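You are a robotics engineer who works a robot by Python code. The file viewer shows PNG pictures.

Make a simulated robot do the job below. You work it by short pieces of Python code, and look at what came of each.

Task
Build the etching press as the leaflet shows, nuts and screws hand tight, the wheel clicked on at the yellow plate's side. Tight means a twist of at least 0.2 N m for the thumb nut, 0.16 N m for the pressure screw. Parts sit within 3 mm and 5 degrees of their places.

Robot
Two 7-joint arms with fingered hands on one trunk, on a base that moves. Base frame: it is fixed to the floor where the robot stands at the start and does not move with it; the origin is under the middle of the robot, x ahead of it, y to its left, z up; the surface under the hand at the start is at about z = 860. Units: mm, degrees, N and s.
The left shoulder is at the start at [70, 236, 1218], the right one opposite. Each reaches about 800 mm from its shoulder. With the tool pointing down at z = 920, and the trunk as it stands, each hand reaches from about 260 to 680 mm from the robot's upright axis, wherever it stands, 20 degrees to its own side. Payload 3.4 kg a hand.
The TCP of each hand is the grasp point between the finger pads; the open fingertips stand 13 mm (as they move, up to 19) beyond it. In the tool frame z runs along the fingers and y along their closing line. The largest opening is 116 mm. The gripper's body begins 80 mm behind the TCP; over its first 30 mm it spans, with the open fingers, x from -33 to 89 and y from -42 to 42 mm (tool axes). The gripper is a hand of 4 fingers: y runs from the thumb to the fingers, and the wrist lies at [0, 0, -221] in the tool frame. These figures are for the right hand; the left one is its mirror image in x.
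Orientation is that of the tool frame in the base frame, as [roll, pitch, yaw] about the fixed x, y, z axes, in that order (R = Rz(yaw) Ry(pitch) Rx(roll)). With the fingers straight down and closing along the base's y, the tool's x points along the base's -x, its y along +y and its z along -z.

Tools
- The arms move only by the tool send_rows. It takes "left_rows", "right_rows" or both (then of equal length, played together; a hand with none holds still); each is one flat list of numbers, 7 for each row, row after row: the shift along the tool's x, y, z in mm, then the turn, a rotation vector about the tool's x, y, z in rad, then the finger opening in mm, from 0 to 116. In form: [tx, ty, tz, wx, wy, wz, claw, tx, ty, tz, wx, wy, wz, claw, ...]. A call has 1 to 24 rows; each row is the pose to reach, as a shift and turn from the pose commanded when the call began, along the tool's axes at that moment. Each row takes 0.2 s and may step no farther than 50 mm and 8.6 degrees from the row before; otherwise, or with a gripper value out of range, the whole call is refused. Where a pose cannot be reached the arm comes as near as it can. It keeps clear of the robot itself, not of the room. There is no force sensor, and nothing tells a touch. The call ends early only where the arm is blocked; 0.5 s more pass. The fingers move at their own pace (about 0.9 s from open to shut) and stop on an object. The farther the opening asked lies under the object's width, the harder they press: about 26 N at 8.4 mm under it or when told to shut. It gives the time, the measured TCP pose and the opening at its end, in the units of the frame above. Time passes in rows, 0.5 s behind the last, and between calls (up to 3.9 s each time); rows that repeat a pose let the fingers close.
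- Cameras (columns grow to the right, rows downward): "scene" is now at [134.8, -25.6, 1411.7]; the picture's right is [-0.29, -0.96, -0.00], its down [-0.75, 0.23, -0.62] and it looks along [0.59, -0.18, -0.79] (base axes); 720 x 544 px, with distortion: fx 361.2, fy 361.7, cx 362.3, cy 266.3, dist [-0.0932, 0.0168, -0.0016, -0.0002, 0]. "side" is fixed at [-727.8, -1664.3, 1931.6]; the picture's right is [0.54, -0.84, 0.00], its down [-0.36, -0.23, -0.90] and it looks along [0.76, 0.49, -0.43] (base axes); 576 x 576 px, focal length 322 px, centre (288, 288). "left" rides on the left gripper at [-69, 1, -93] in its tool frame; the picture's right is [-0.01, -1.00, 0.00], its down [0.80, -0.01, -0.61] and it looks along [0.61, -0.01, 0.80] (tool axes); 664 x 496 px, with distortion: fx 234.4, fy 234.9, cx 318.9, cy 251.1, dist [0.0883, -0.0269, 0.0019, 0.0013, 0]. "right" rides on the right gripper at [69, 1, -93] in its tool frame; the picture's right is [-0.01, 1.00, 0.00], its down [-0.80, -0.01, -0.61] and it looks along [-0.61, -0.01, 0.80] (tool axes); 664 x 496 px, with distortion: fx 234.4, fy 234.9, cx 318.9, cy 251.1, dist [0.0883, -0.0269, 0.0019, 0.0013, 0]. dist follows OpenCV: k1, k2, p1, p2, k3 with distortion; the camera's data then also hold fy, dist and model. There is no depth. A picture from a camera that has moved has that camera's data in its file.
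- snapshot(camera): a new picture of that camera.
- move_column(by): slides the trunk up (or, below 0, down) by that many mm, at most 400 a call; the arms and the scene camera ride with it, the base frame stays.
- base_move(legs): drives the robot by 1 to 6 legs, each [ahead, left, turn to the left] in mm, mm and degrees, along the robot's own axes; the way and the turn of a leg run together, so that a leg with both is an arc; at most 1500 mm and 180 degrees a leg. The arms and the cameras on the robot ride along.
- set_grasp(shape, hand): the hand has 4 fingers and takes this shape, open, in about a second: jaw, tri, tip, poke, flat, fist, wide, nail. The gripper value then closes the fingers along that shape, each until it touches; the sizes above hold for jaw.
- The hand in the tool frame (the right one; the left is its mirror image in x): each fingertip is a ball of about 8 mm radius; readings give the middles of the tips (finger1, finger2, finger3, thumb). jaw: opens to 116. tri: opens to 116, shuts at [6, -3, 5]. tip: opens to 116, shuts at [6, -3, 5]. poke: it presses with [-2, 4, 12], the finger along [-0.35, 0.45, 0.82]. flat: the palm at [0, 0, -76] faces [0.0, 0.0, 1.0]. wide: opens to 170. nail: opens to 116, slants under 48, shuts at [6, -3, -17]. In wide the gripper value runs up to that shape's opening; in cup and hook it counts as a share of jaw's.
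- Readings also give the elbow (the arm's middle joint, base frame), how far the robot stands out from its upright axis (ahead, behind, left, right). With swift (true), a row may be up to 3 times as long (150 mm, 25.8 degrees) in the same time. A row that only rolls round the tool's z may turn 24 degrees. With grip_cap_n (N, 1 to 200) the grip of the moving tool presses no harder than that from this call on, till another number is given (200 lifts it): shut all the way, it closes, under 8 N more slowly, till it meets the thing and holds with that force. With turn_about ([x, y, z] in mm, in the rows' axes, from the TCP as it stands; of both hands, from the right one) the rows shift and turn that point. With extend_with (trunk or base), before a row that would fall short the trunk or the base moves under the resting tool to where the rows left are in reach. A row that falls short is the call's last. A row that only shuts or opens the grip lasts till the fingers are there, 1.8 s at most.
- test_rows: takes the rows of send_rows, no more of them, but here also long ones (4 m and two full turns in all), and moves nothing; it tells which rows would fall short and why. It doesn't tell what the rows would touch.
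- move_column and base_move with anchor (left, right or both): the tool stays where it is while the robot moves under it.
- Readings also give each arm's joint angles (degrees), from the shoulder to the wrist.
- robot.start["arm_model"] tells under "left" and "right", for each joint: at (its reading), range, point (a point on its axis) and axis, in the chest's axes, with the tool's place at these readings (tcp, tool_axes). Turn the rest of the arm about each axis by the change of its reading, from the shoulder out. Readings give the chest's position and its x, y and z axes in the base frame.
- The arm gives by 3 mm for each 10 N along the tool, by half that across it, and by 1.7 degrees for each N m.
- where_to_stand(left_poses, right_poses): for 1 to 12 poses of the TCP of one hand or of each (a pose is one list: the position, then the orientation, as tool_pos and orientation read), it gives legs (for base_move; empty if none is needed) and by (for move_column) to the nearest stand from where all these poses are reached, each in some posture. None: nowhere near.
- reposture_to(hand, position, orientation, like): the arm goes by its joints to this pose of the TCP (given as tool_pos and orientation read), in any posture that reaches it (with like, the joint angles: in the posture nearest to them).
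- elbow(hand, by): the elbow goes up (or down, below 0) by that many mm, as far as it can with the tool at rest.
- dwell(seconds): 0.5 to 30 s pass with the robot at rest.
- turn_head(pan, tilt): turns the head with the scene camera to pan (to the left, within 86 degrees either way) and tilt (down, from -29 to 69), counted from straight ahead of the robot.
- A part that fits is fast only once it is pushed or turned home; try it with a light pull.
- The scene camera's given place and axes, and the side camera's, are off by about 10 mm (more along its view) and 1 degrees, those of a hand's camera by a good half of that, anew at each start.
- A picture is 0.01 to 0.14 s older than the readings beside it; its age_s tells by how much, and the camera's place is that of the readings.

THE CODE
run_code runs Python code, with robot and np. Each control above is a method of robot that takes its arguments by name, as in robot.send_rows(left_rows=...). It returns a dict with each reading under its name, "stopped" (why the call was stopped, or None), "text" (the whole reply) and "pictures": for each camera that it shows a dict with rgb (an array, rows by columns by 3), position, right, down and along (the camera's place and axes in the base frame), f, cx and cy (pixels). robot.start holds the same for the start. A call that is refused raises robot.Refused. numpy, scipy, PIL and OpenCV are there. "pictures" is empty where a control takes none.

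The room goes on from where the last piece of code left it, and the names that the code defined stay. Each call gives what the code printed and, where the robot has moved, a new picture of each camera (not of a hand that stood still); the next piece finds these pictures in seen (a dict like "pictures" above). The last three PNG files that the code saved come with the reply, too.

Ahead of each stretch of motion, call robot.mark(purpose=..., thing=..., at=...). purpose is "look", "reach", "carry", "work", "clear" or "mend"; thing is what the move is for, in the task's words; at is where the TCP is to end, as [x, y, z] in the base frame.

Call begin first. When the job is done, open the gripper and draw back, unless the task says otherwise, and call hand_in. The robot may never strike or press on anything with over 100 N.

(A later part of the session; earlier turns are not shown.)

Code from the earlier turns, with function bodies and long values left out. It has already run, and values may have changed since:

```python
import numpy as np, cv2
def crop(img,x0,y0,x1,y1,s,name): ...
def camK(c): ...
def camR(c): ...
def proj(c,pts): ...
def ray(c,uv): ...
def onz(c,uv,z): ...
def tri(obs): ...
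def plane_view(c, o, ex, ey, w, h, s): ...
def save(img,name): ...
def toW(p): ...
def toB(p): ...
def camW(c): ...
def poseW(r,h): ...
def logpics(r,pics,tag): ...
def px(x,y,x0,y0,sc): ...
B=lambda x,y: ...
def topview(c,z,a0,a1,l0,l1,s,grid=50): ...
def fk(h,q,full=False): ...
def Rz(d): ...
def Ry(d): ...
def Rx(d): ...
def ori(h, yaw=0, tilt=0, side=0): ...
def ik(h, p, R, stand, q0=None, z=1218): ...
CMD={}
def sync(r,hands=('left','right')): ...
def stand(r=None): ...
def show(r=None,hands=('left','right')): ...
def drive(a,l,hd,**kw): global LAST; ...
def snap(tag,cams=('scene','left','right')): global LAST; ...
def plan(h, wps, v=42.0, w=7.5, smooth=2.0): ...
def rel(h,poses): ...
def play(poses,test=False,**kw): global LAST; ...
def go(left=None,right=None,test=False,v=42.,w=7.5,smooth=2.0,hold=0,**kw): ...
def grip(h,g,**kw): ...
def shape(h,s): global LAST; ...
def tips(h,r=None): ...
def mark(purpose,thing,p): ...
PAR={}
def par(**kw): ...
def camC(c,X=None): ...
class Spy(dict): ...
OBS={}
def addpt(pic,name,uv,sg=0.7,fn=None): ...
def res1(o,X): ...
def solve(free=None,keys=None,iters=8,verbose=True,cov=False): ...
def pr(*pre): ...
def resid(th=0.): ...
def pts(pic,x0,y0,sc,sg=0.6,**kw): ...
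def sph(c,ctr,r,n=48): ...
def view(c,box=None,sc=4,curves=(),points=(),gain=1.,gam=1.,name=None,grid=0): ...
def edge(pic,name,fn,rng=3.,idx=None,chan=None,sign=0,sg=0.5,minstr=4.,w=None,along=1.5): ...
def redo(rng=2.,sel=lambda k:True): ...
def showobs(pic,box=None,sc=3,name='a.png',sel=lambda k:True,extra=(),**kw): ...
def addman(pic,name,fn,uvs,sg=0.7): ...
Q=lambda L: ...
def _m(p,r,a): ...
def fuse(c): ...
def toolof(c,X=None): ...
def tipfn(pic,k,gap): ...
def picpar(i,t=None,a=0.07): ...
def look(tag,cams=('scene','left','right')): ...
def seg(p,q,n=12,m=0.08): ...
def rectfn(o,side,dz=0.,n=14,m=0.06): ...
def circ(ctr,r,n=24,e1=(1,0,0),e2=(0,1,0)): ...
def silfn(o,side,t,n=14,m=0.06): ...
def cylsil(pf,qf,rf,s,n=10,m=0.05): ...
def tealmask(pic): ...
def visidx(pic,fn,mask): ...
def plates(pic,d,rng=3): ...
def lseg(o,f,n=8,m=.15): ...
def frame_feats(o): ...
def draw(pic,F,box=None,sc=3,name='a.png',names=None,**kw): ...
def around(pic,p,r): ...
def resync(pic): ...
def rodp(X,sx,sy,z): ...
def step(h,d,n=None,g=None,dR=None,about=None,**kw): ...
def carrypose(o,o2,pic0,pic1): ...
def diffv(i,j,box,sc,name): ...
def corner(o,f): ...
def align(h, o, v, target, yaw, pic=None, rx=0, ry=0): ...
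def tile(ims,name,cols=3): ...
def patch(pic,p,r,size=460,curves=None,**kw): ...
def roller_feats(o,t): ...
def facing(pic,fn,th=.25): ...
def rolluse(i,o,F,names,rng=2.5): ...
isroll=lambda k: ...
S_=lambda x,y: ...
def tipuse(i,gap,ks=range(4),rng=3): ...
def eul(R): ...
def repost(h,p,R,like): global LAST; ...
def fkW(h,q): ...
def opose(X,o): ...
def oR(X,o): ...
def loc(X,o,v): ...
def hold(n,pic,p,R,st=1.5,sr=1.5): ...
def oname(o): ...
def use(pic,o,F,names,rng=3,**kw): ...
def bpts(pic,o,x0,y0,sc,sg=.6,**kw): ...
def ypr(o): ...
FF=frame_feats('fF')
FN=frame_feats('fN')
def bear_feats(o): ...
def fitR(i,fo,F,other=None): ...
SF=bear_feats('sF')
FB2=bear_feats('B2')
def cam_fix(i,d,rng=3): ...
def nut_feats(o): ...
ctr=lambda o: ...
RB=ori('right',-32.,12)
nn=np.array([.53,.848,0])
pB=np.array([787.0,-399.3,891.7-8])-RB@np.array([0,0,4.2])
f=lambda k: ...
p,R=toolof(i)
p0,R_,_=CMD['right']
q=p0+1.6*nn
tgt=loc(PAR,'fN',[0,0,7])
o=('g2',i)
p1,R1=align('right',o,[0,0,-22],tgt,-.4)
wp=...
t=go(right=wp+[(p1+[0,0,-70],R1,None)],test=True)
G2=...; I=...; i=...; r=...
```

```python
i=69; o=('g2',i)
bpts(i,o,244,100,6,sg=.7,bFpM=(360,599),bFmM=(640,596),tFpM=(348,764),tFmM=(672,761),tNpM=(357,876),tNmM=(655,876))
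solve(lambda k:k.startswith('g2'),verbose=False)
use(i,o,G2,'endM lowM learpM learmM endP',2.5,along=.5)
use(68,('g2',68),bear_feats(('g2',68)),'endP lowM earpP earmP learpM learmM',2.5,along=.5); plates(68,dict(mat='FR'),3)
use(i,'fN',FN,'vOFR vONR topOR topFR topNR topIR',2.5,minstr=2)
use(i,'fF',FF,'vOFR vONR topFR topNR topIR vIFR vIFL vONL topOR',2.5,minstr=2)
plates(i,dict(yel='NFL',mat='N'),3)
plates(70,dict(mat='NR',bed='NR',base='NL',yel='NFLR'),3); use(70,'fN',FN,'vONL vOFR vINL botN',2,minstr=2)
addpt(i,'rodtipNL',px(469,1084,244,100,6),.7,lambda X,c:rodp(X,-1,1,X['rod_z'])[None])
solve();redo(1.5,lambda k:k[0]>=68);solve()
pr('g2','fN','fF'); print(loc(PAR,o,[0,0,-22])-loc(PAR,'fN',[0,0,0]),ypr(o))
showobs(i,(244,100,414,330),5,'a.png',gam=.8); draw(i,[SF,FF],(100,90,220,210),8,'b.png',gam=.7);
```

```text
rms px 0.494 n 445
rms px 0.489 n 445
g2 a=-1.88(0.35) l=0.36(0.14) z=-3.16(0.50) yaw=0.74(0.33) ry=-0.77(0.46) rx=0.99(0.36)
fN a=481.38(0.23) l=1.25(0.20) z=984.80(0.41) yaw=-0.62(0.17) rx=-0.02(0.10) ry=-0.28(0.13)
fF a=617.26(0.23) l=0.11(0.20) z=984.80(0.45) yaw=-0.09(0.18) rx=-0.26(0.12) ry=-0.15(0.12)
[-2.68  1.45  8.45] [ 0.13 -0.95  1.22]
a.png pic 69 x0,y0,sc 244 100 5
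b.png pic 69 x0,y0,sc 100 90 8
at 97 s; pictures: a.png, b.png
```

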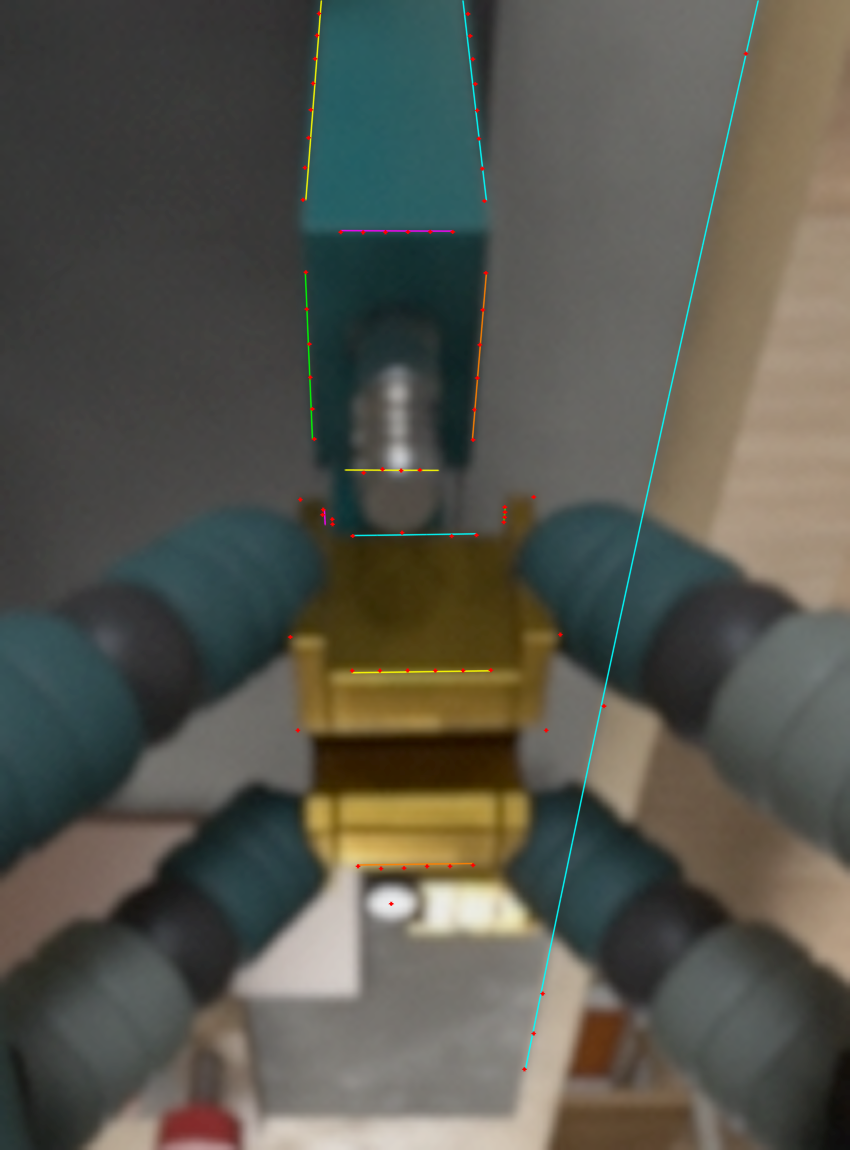

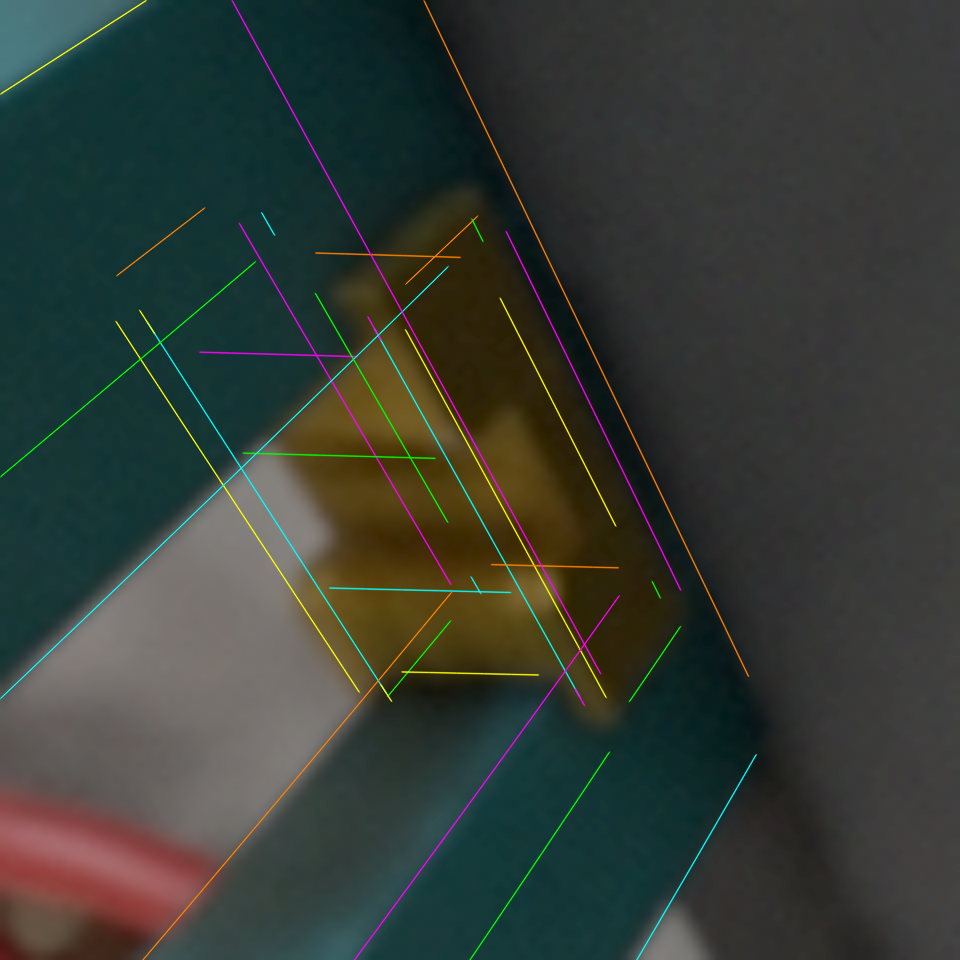

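```python
par(sF_rx=0,sF_ry=(0,2),sF_yaw=(-.2,1.5),sF_a=(617.3,.6))
bpts(69,'sF',100,90,8,sg=.8,tFmM=(335,292),bFmM=(478,185),tFmP=(606,728),bFmP=(690,610),dNmM=(513,405),dNmP=(583,535),tNmM=(452,440),tNmP=(552,610),tNpP=(295,590))
solve(lambda k:k.startswith('sF'));pr('sF')
for k,o_ in OBS.items():
    if k[1].startswith('sF'): print(k,(res1(o_,PAR)*o_['sg']).round(1))
tile([view(69,(125,100,200,195),9,gam=.55),draw(69,[SF],(125,100,200,195),9,None,gam=.55)],'a.png',2)
tile([view(66,(220,275,275,325),12,gam=.55),draw(66,[SF],(220,275,275,325),12,None,gam=.55)],'b.png',2)
```

```text
rms px 1.384 n 6
sF a=617.09(0.57) l=-0.75(0.50) z=917.63(0.94) yaw=1.73(0.79) rx=0.18(1.10) ry=1.47(1.26)
(69, 'sF.tFmM') [ 3.8 -0.2]
(69, 'sF.bFmM') [-0.1  1. ]
(69, 'sF.tFmP') [ 0.9 -1.5]
(69, 'sF.bFmP') [ 0.4 -0.3]
(69, 'sF.dNmM') [-0.9  0.1]
(69, 'sF.dNmP') [-0.4  0.7]
(69, 'sF.tNmM') [1.  1.6]
(69, 'sF.tNmP') [-1.6 -2.6]
(69, 'sF.tNpP') [-1.1 -0.4]
at 97 s; pictures: a.png, b.png
```

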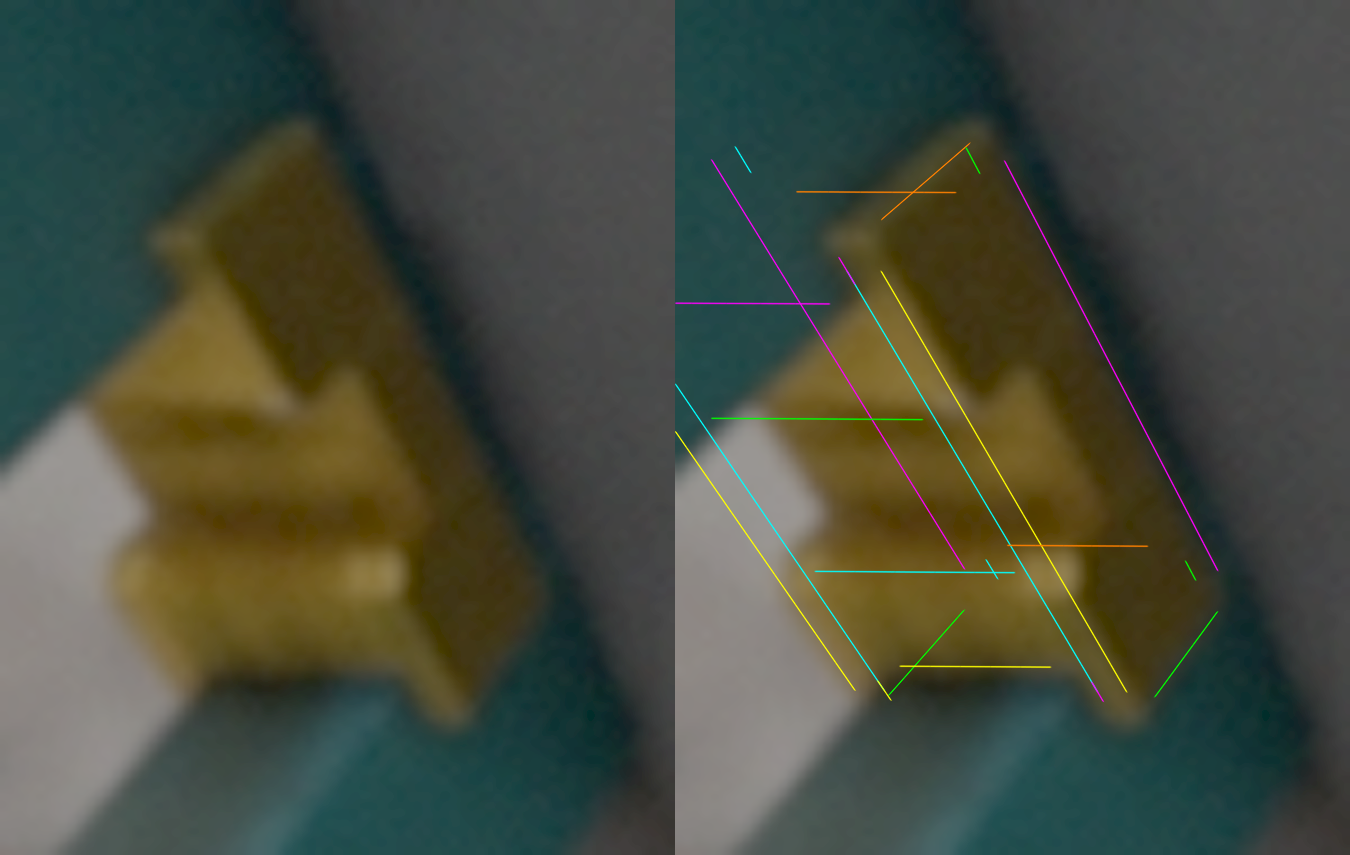

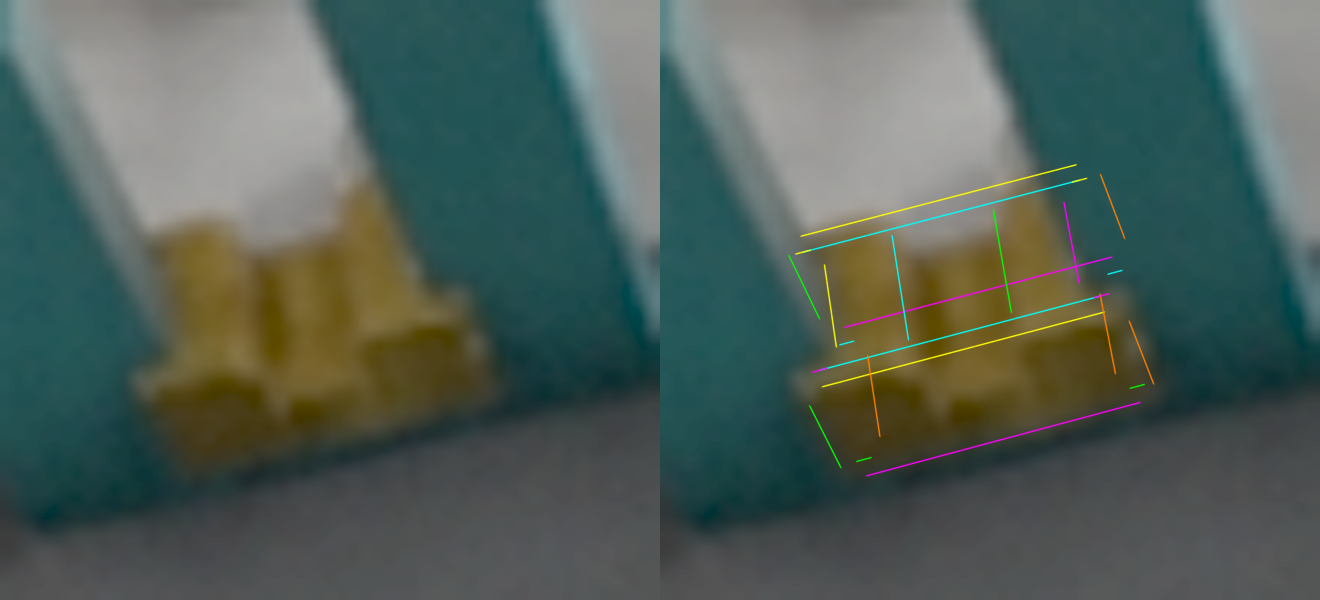

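```python
for k in [k for k in OBS if k[1].startswith('sF')]: del OBS[k]
o=('g2',69)
p1,R1=align('right',o,[0,0,-22],loc(PAR,'fN',[0,0,1.6]),-.5,rx=.5,ry=-.5); print(p1-CMD['right'][0])
r=go(right=[(p1,R1,None,4)],smooth=1); show(hands=['right'])
I=look('hoverB2b',['right']); i=I['right']
use(i,'fN',FN,'vOFR vONR topOR topFR topNR',3,minstr=2); use(i,'fF',FF,'vOFR vONR topFR topNR topIR vIFR vIFL vONL topOR',2.5,minstr=2); plates(i,dict(yel='NFL',mat='N'),3)
f=lambda k:k.startswith(f'p{i}_'); solve(f);redo(1.5,lambda k:k[0]==i);solve(f)
o=('g2',i); print(loc(PAR,o,[0,0,-22])-loc(PAR,'fN',[0,0,0]),ypr(o))
tile([view(i,(284,150,374,260),7,gam=.7),draw(i,[bear_feats(o),FN],(284,150,374,260),7,None,gam=.7)],'a.png',2)
```

```text
[ 2.77 -1.26 -6.84]
right pos [ 481.8    0.5 1005. ] z [-0.01  0.2  -0.98] y [-1.    0.02  0.01] gap 25.4 | vs cmd [-2.   1.5  1.9] [0.03 0.05 0.04] q [99, 17, -92, 109, -82, 77, 93]
t 98.3 stand [123.8 -61.1  -0.1] chest z 1190.0 stopped None
hoverB2b {'right': 71}
rms px 0.427 n 6
rms px 0.35 n 6
[ 0.39 -0.13  1.67] [-0.63 -0.55  0.32]
at 98 s; pictures: scene, right, side, a.png
```

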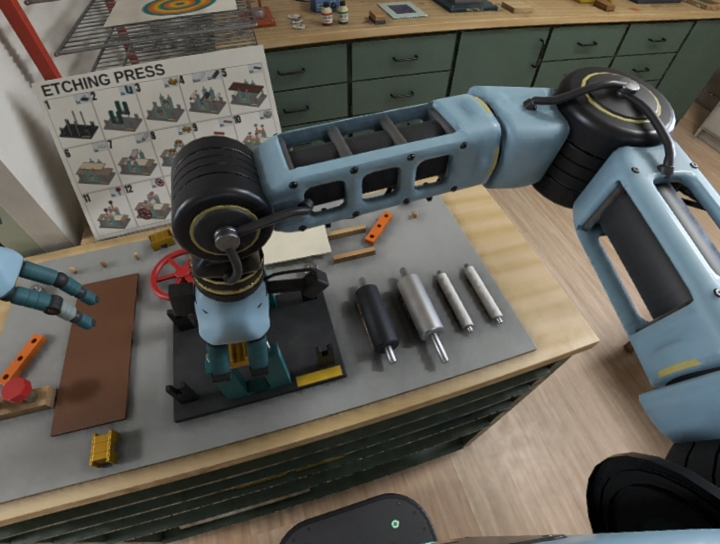

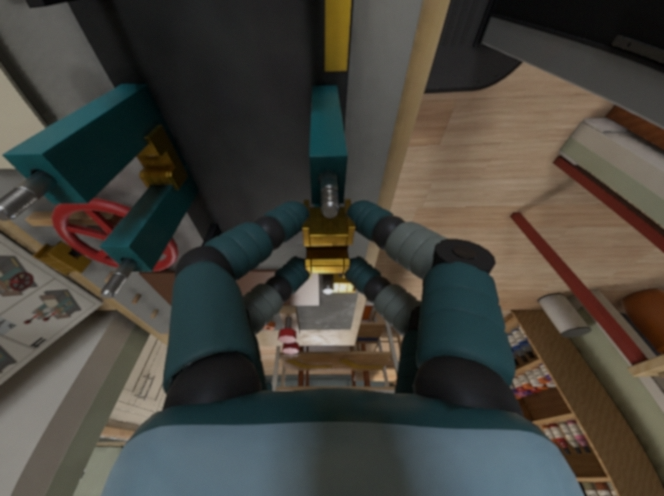

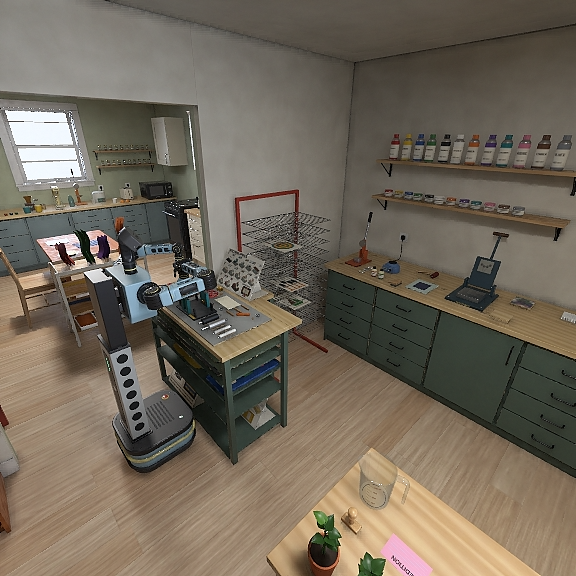

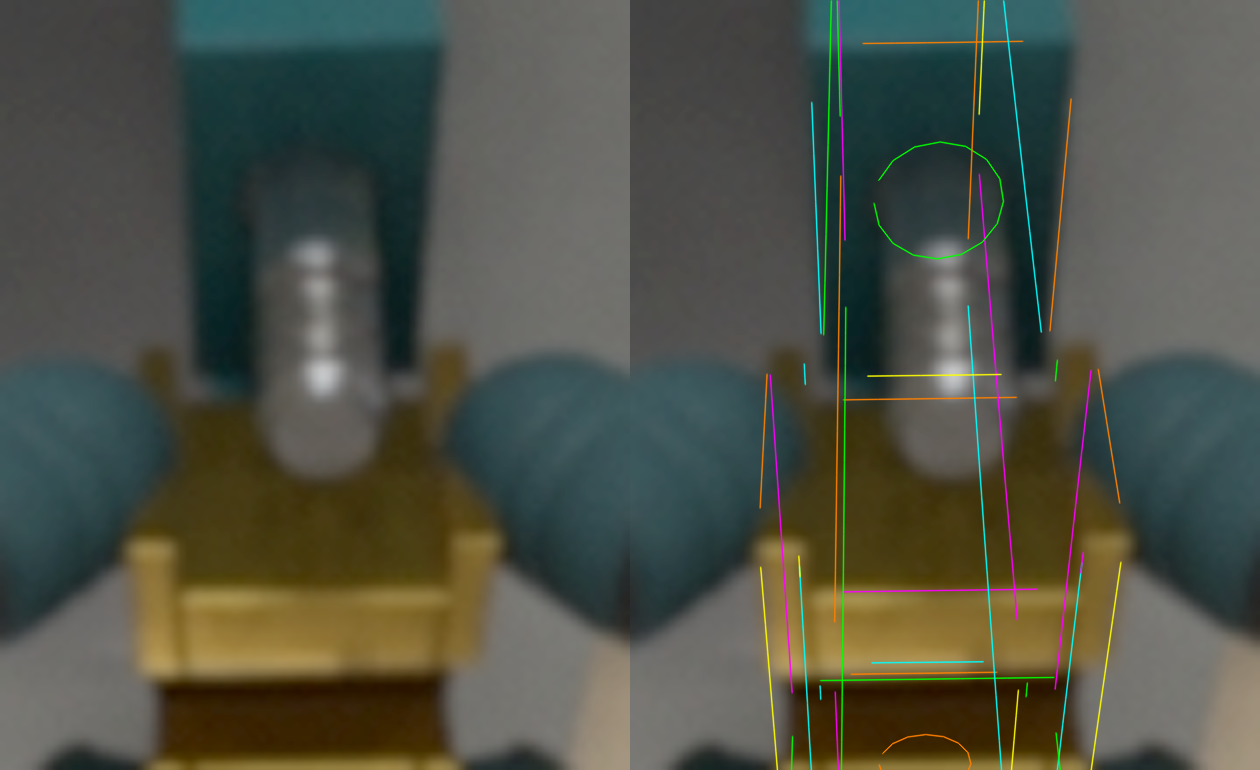

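```python
p0=CMD['right'][0].copy()
r=go(right=[(p0+[-.3,0,-.6],None,None,1),(p0+[-.3,0,-9],None,None,2.5)],smooth=1); show(hands=['right']); print(r['right_fingertips'])
I=look('insB2',['right']); i=I['right']
tile([view(71,(284,150,374,300),6,gam=.7),view(i,(284,150,374,300),6,gam=.7)],'a.png',2)
```

```text
right pos [ 481.8   -0.5 1002.1] z [-0.    0.19 -0.98] y [-1.    0.02  0.  ] gap 25.9 | vs cmd [-1.6  0.4  8. ] [-0.28 -0.24 -0.01] q [98, 16, -92, 109, -83, 77, 93]
t 99.7 stand [123.8 -61.1  -0.1] chest z 1188.6 stopped None
[[18.9, 16.4, 2.9], [-18.2, 16.9, 2.6], [-19.8, -16.5, 3.5], [19.7, -16.7, 3.1]]
insB2 {'right': 72}
at 100 s; pictures: scene, right, side, a.png
```

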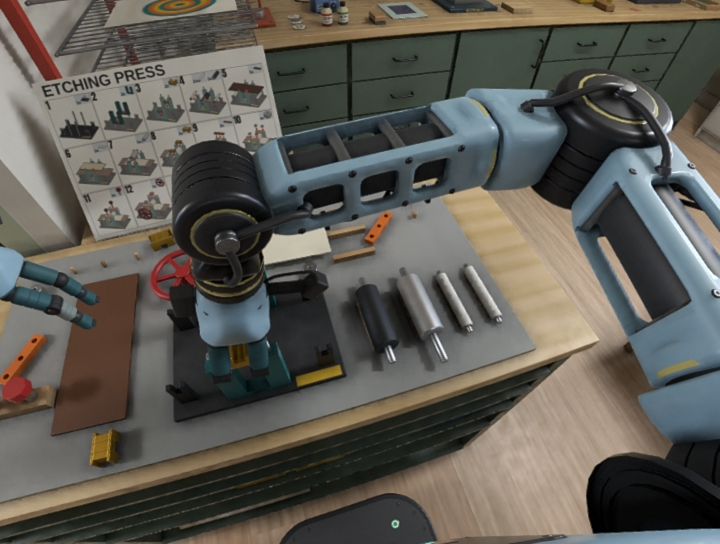

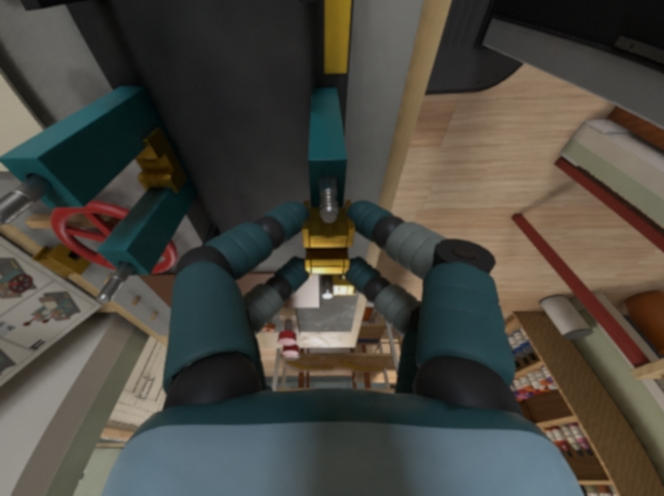

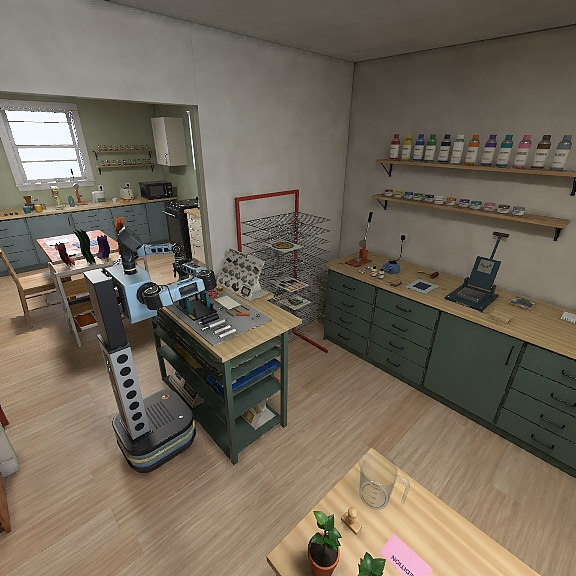

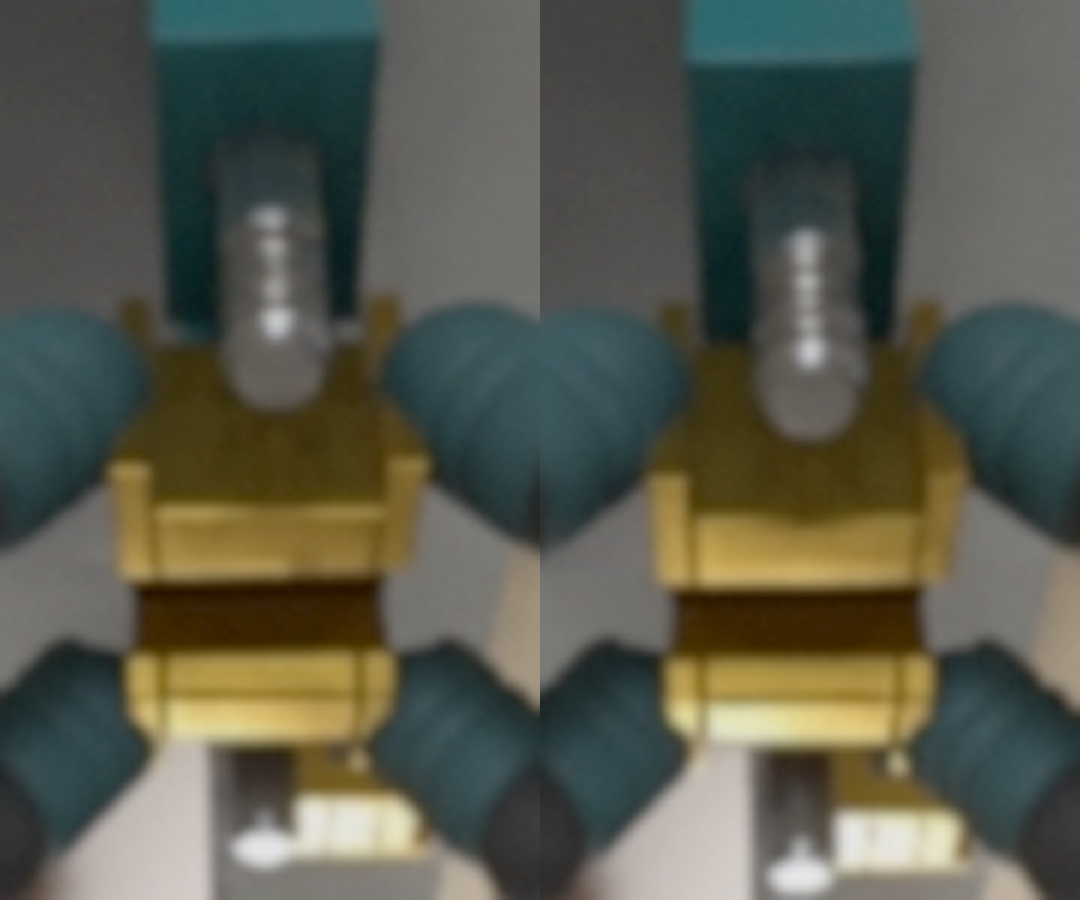

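```python
p0=CMD['right'][0].copy(); mark('mend','lower bearing',p0+[0,1.2,0])
r=go(right=[(p0+[0,0,7],None,None,4),(p0+[0,1.2,7],None,None,1),(p0+[0,1.2,2],None,None,2)],smooth=1); show(hands=['right'])
I=look('insB2b',['right']); i=I['right']
tile([view(72,(284,150,374,300),6,gam=.7),view(i,(284,150,374,300),6,gam=.7)],'a.png',2)
```

```text
right pos [481.9   0.6 999.1] z [-0.    0.19 -0.98] y [-1.    0.02  0.01] gap 25.8 | vs cmd [-1.6  0.4  3. ] [-0.17 -0.05  0.03] q [98, 16, -92, 109, -83, 76, 93]
t 101.4 stand [123.8 -61.1  -0.1] chest z 1189.4 stopped None
insB2b {'right': 73}
at 101 s; pictures: scene, right, side, a.png
```

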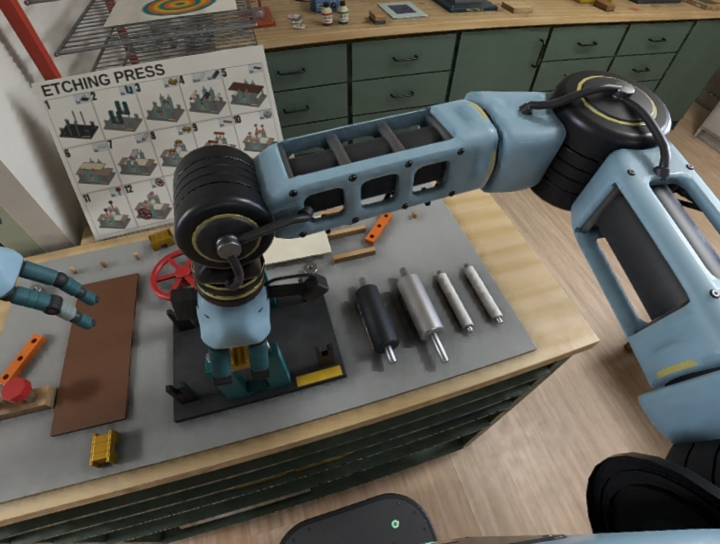

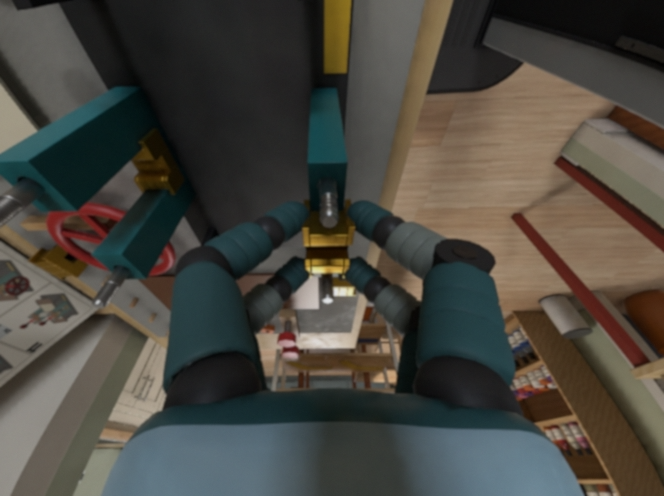

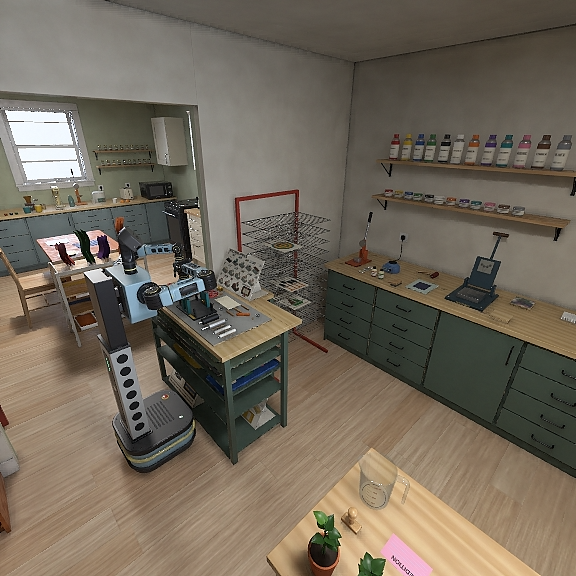

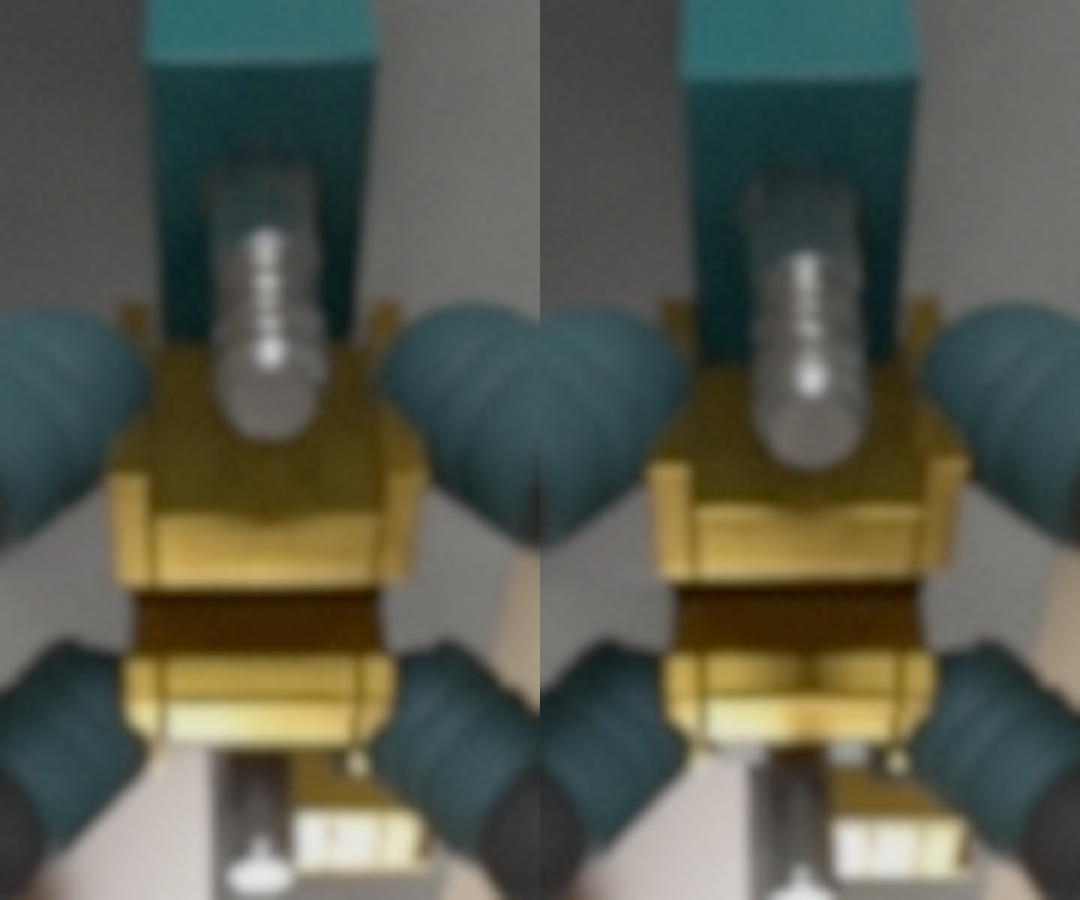

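```python
p0=CMD['right'][0].copy(); mark('carry','lower bearing',p0+[0,0,-57])
r=step('right',[0,0,-14],v=5,smooth=1); show(hands=['right']); print(r['right_fingertips'])
```

```text
right pos [480.9   0.2 984.3] z [-0.    0.19 -0.98] y [-1.    0.02  0.01] gap 25.5 | vs cmd [-2.5 -0.   2.2] [-0.17 -0.05 -0.07] q [97, 16, -94, 109, -85, 75, 94]
t 102.5 stand [123.8 -61.1  -0.1] chest z 1189.4 stopped None
[[18.6, 17.4, 3.8], [-18.2, 16.9, 2.6], [-19.8, -16.5, 3.5], [19.7, -16.7, 3.1]]
at 103 s; pictures: scene, right, side
```

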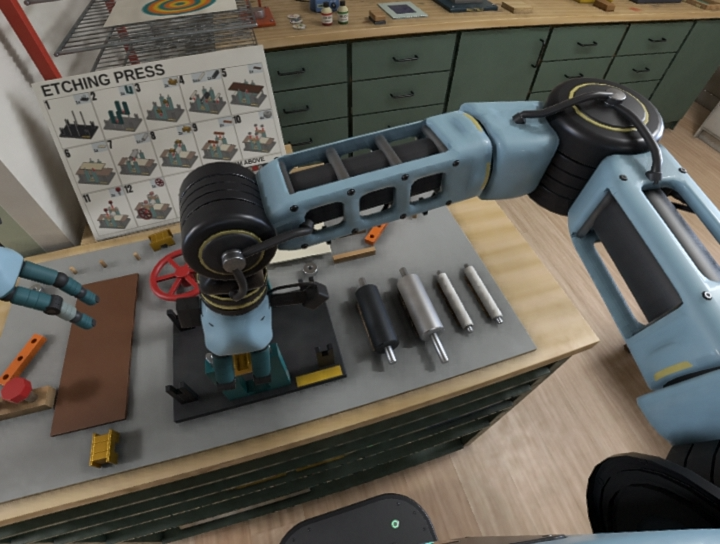

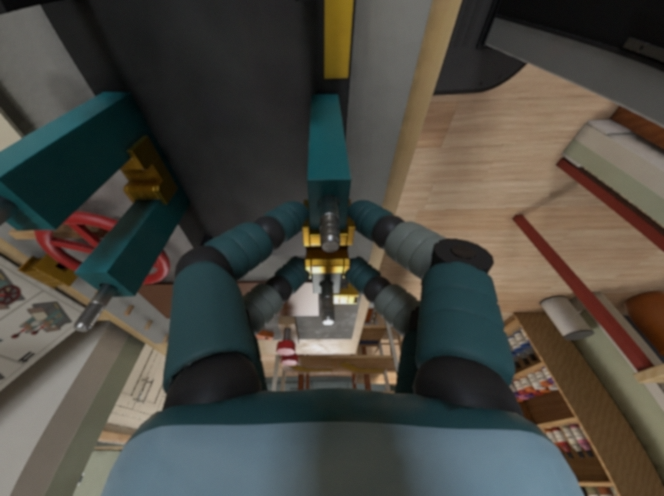

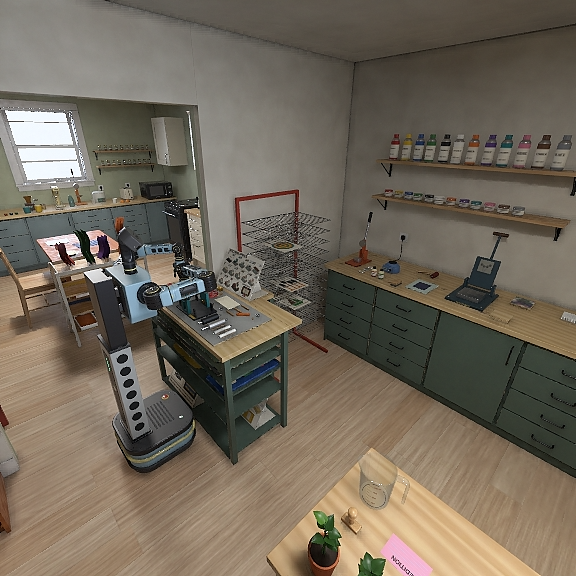

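```python
r=step('right',[.2,0,-42],v=8,smooth=1.5); show(hands=['right']); print(r['right_fingertips'])
dz=(poseW(r,'right')[0]-CMD['right'][0])[2]
if dz<3.5:
    p0,R_,_=CMD['right']; mark('clear','lower bearing',p0+[0,0,100])
    r=play({'right':[(p0,R_,g) for g in (22,26,30,34,42)]}); show(hands=['right'])
I=look('relB2',['right','scene'])
par(sN_a=481.4,sN_l=1.2,sN_z=916.8,sN_yaw=-.5); SN=bear_feats('sN')
draw(I['scene'],SN,(200,330,300,420),10,'a.png',gam=.7)
view(34,(90,160,560,200),3,gam=.6,name='b.png')
tile([view(63,(440,100,600,200),6,gam=.6),view(15,(205,160,250,190),20,gam=.6),view(59,(340,245,385,295),12,gam=.6),view(64,(460,110,530,180),8,gam=.6)],'c.png',2)
```

```text
right pos [481.8   1.6 942.1] z [-0.01  0.19 -0.98] y [-1.    0.02  0.01] gap 25.4 | vs cmd [-1.8  1.4  2. ] [-0.07  0.05  0.04] q [94, 16, -99, 109, -89, 70, 94]
t 104.4 stand [123.8 -61.1  -0.1] chest z 1189.3 stopped None
[[18.6, 17.4, 3.8], [-18.2, 16.9, 2.6], [-19.8, -16.5, 3.5], [19.7, -16.7, 3.1]]
right pos [481.8   1.8 942.2] z [-0.01  0.19 -0.98] y [-1.    0.02  0.01] gap 40.4 | vs cmd [-1.9  1.6  2.1] [-0.07  0.15 -0.04] q [94, 16, -99, 109, -89, 70, 94]
t 106.1 stand [123.8 -61.1  -0.1] chest z 1189.3 stopped None
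relB2 {'right': 74, 'scene': 75}
a.png pic 75 x0,y0,sc 200 330 10
b.png pic 34 x0,y0,sc 90 160 3
at 106 s; pictures: scene, right, side, a.png, b.png, c.png
```

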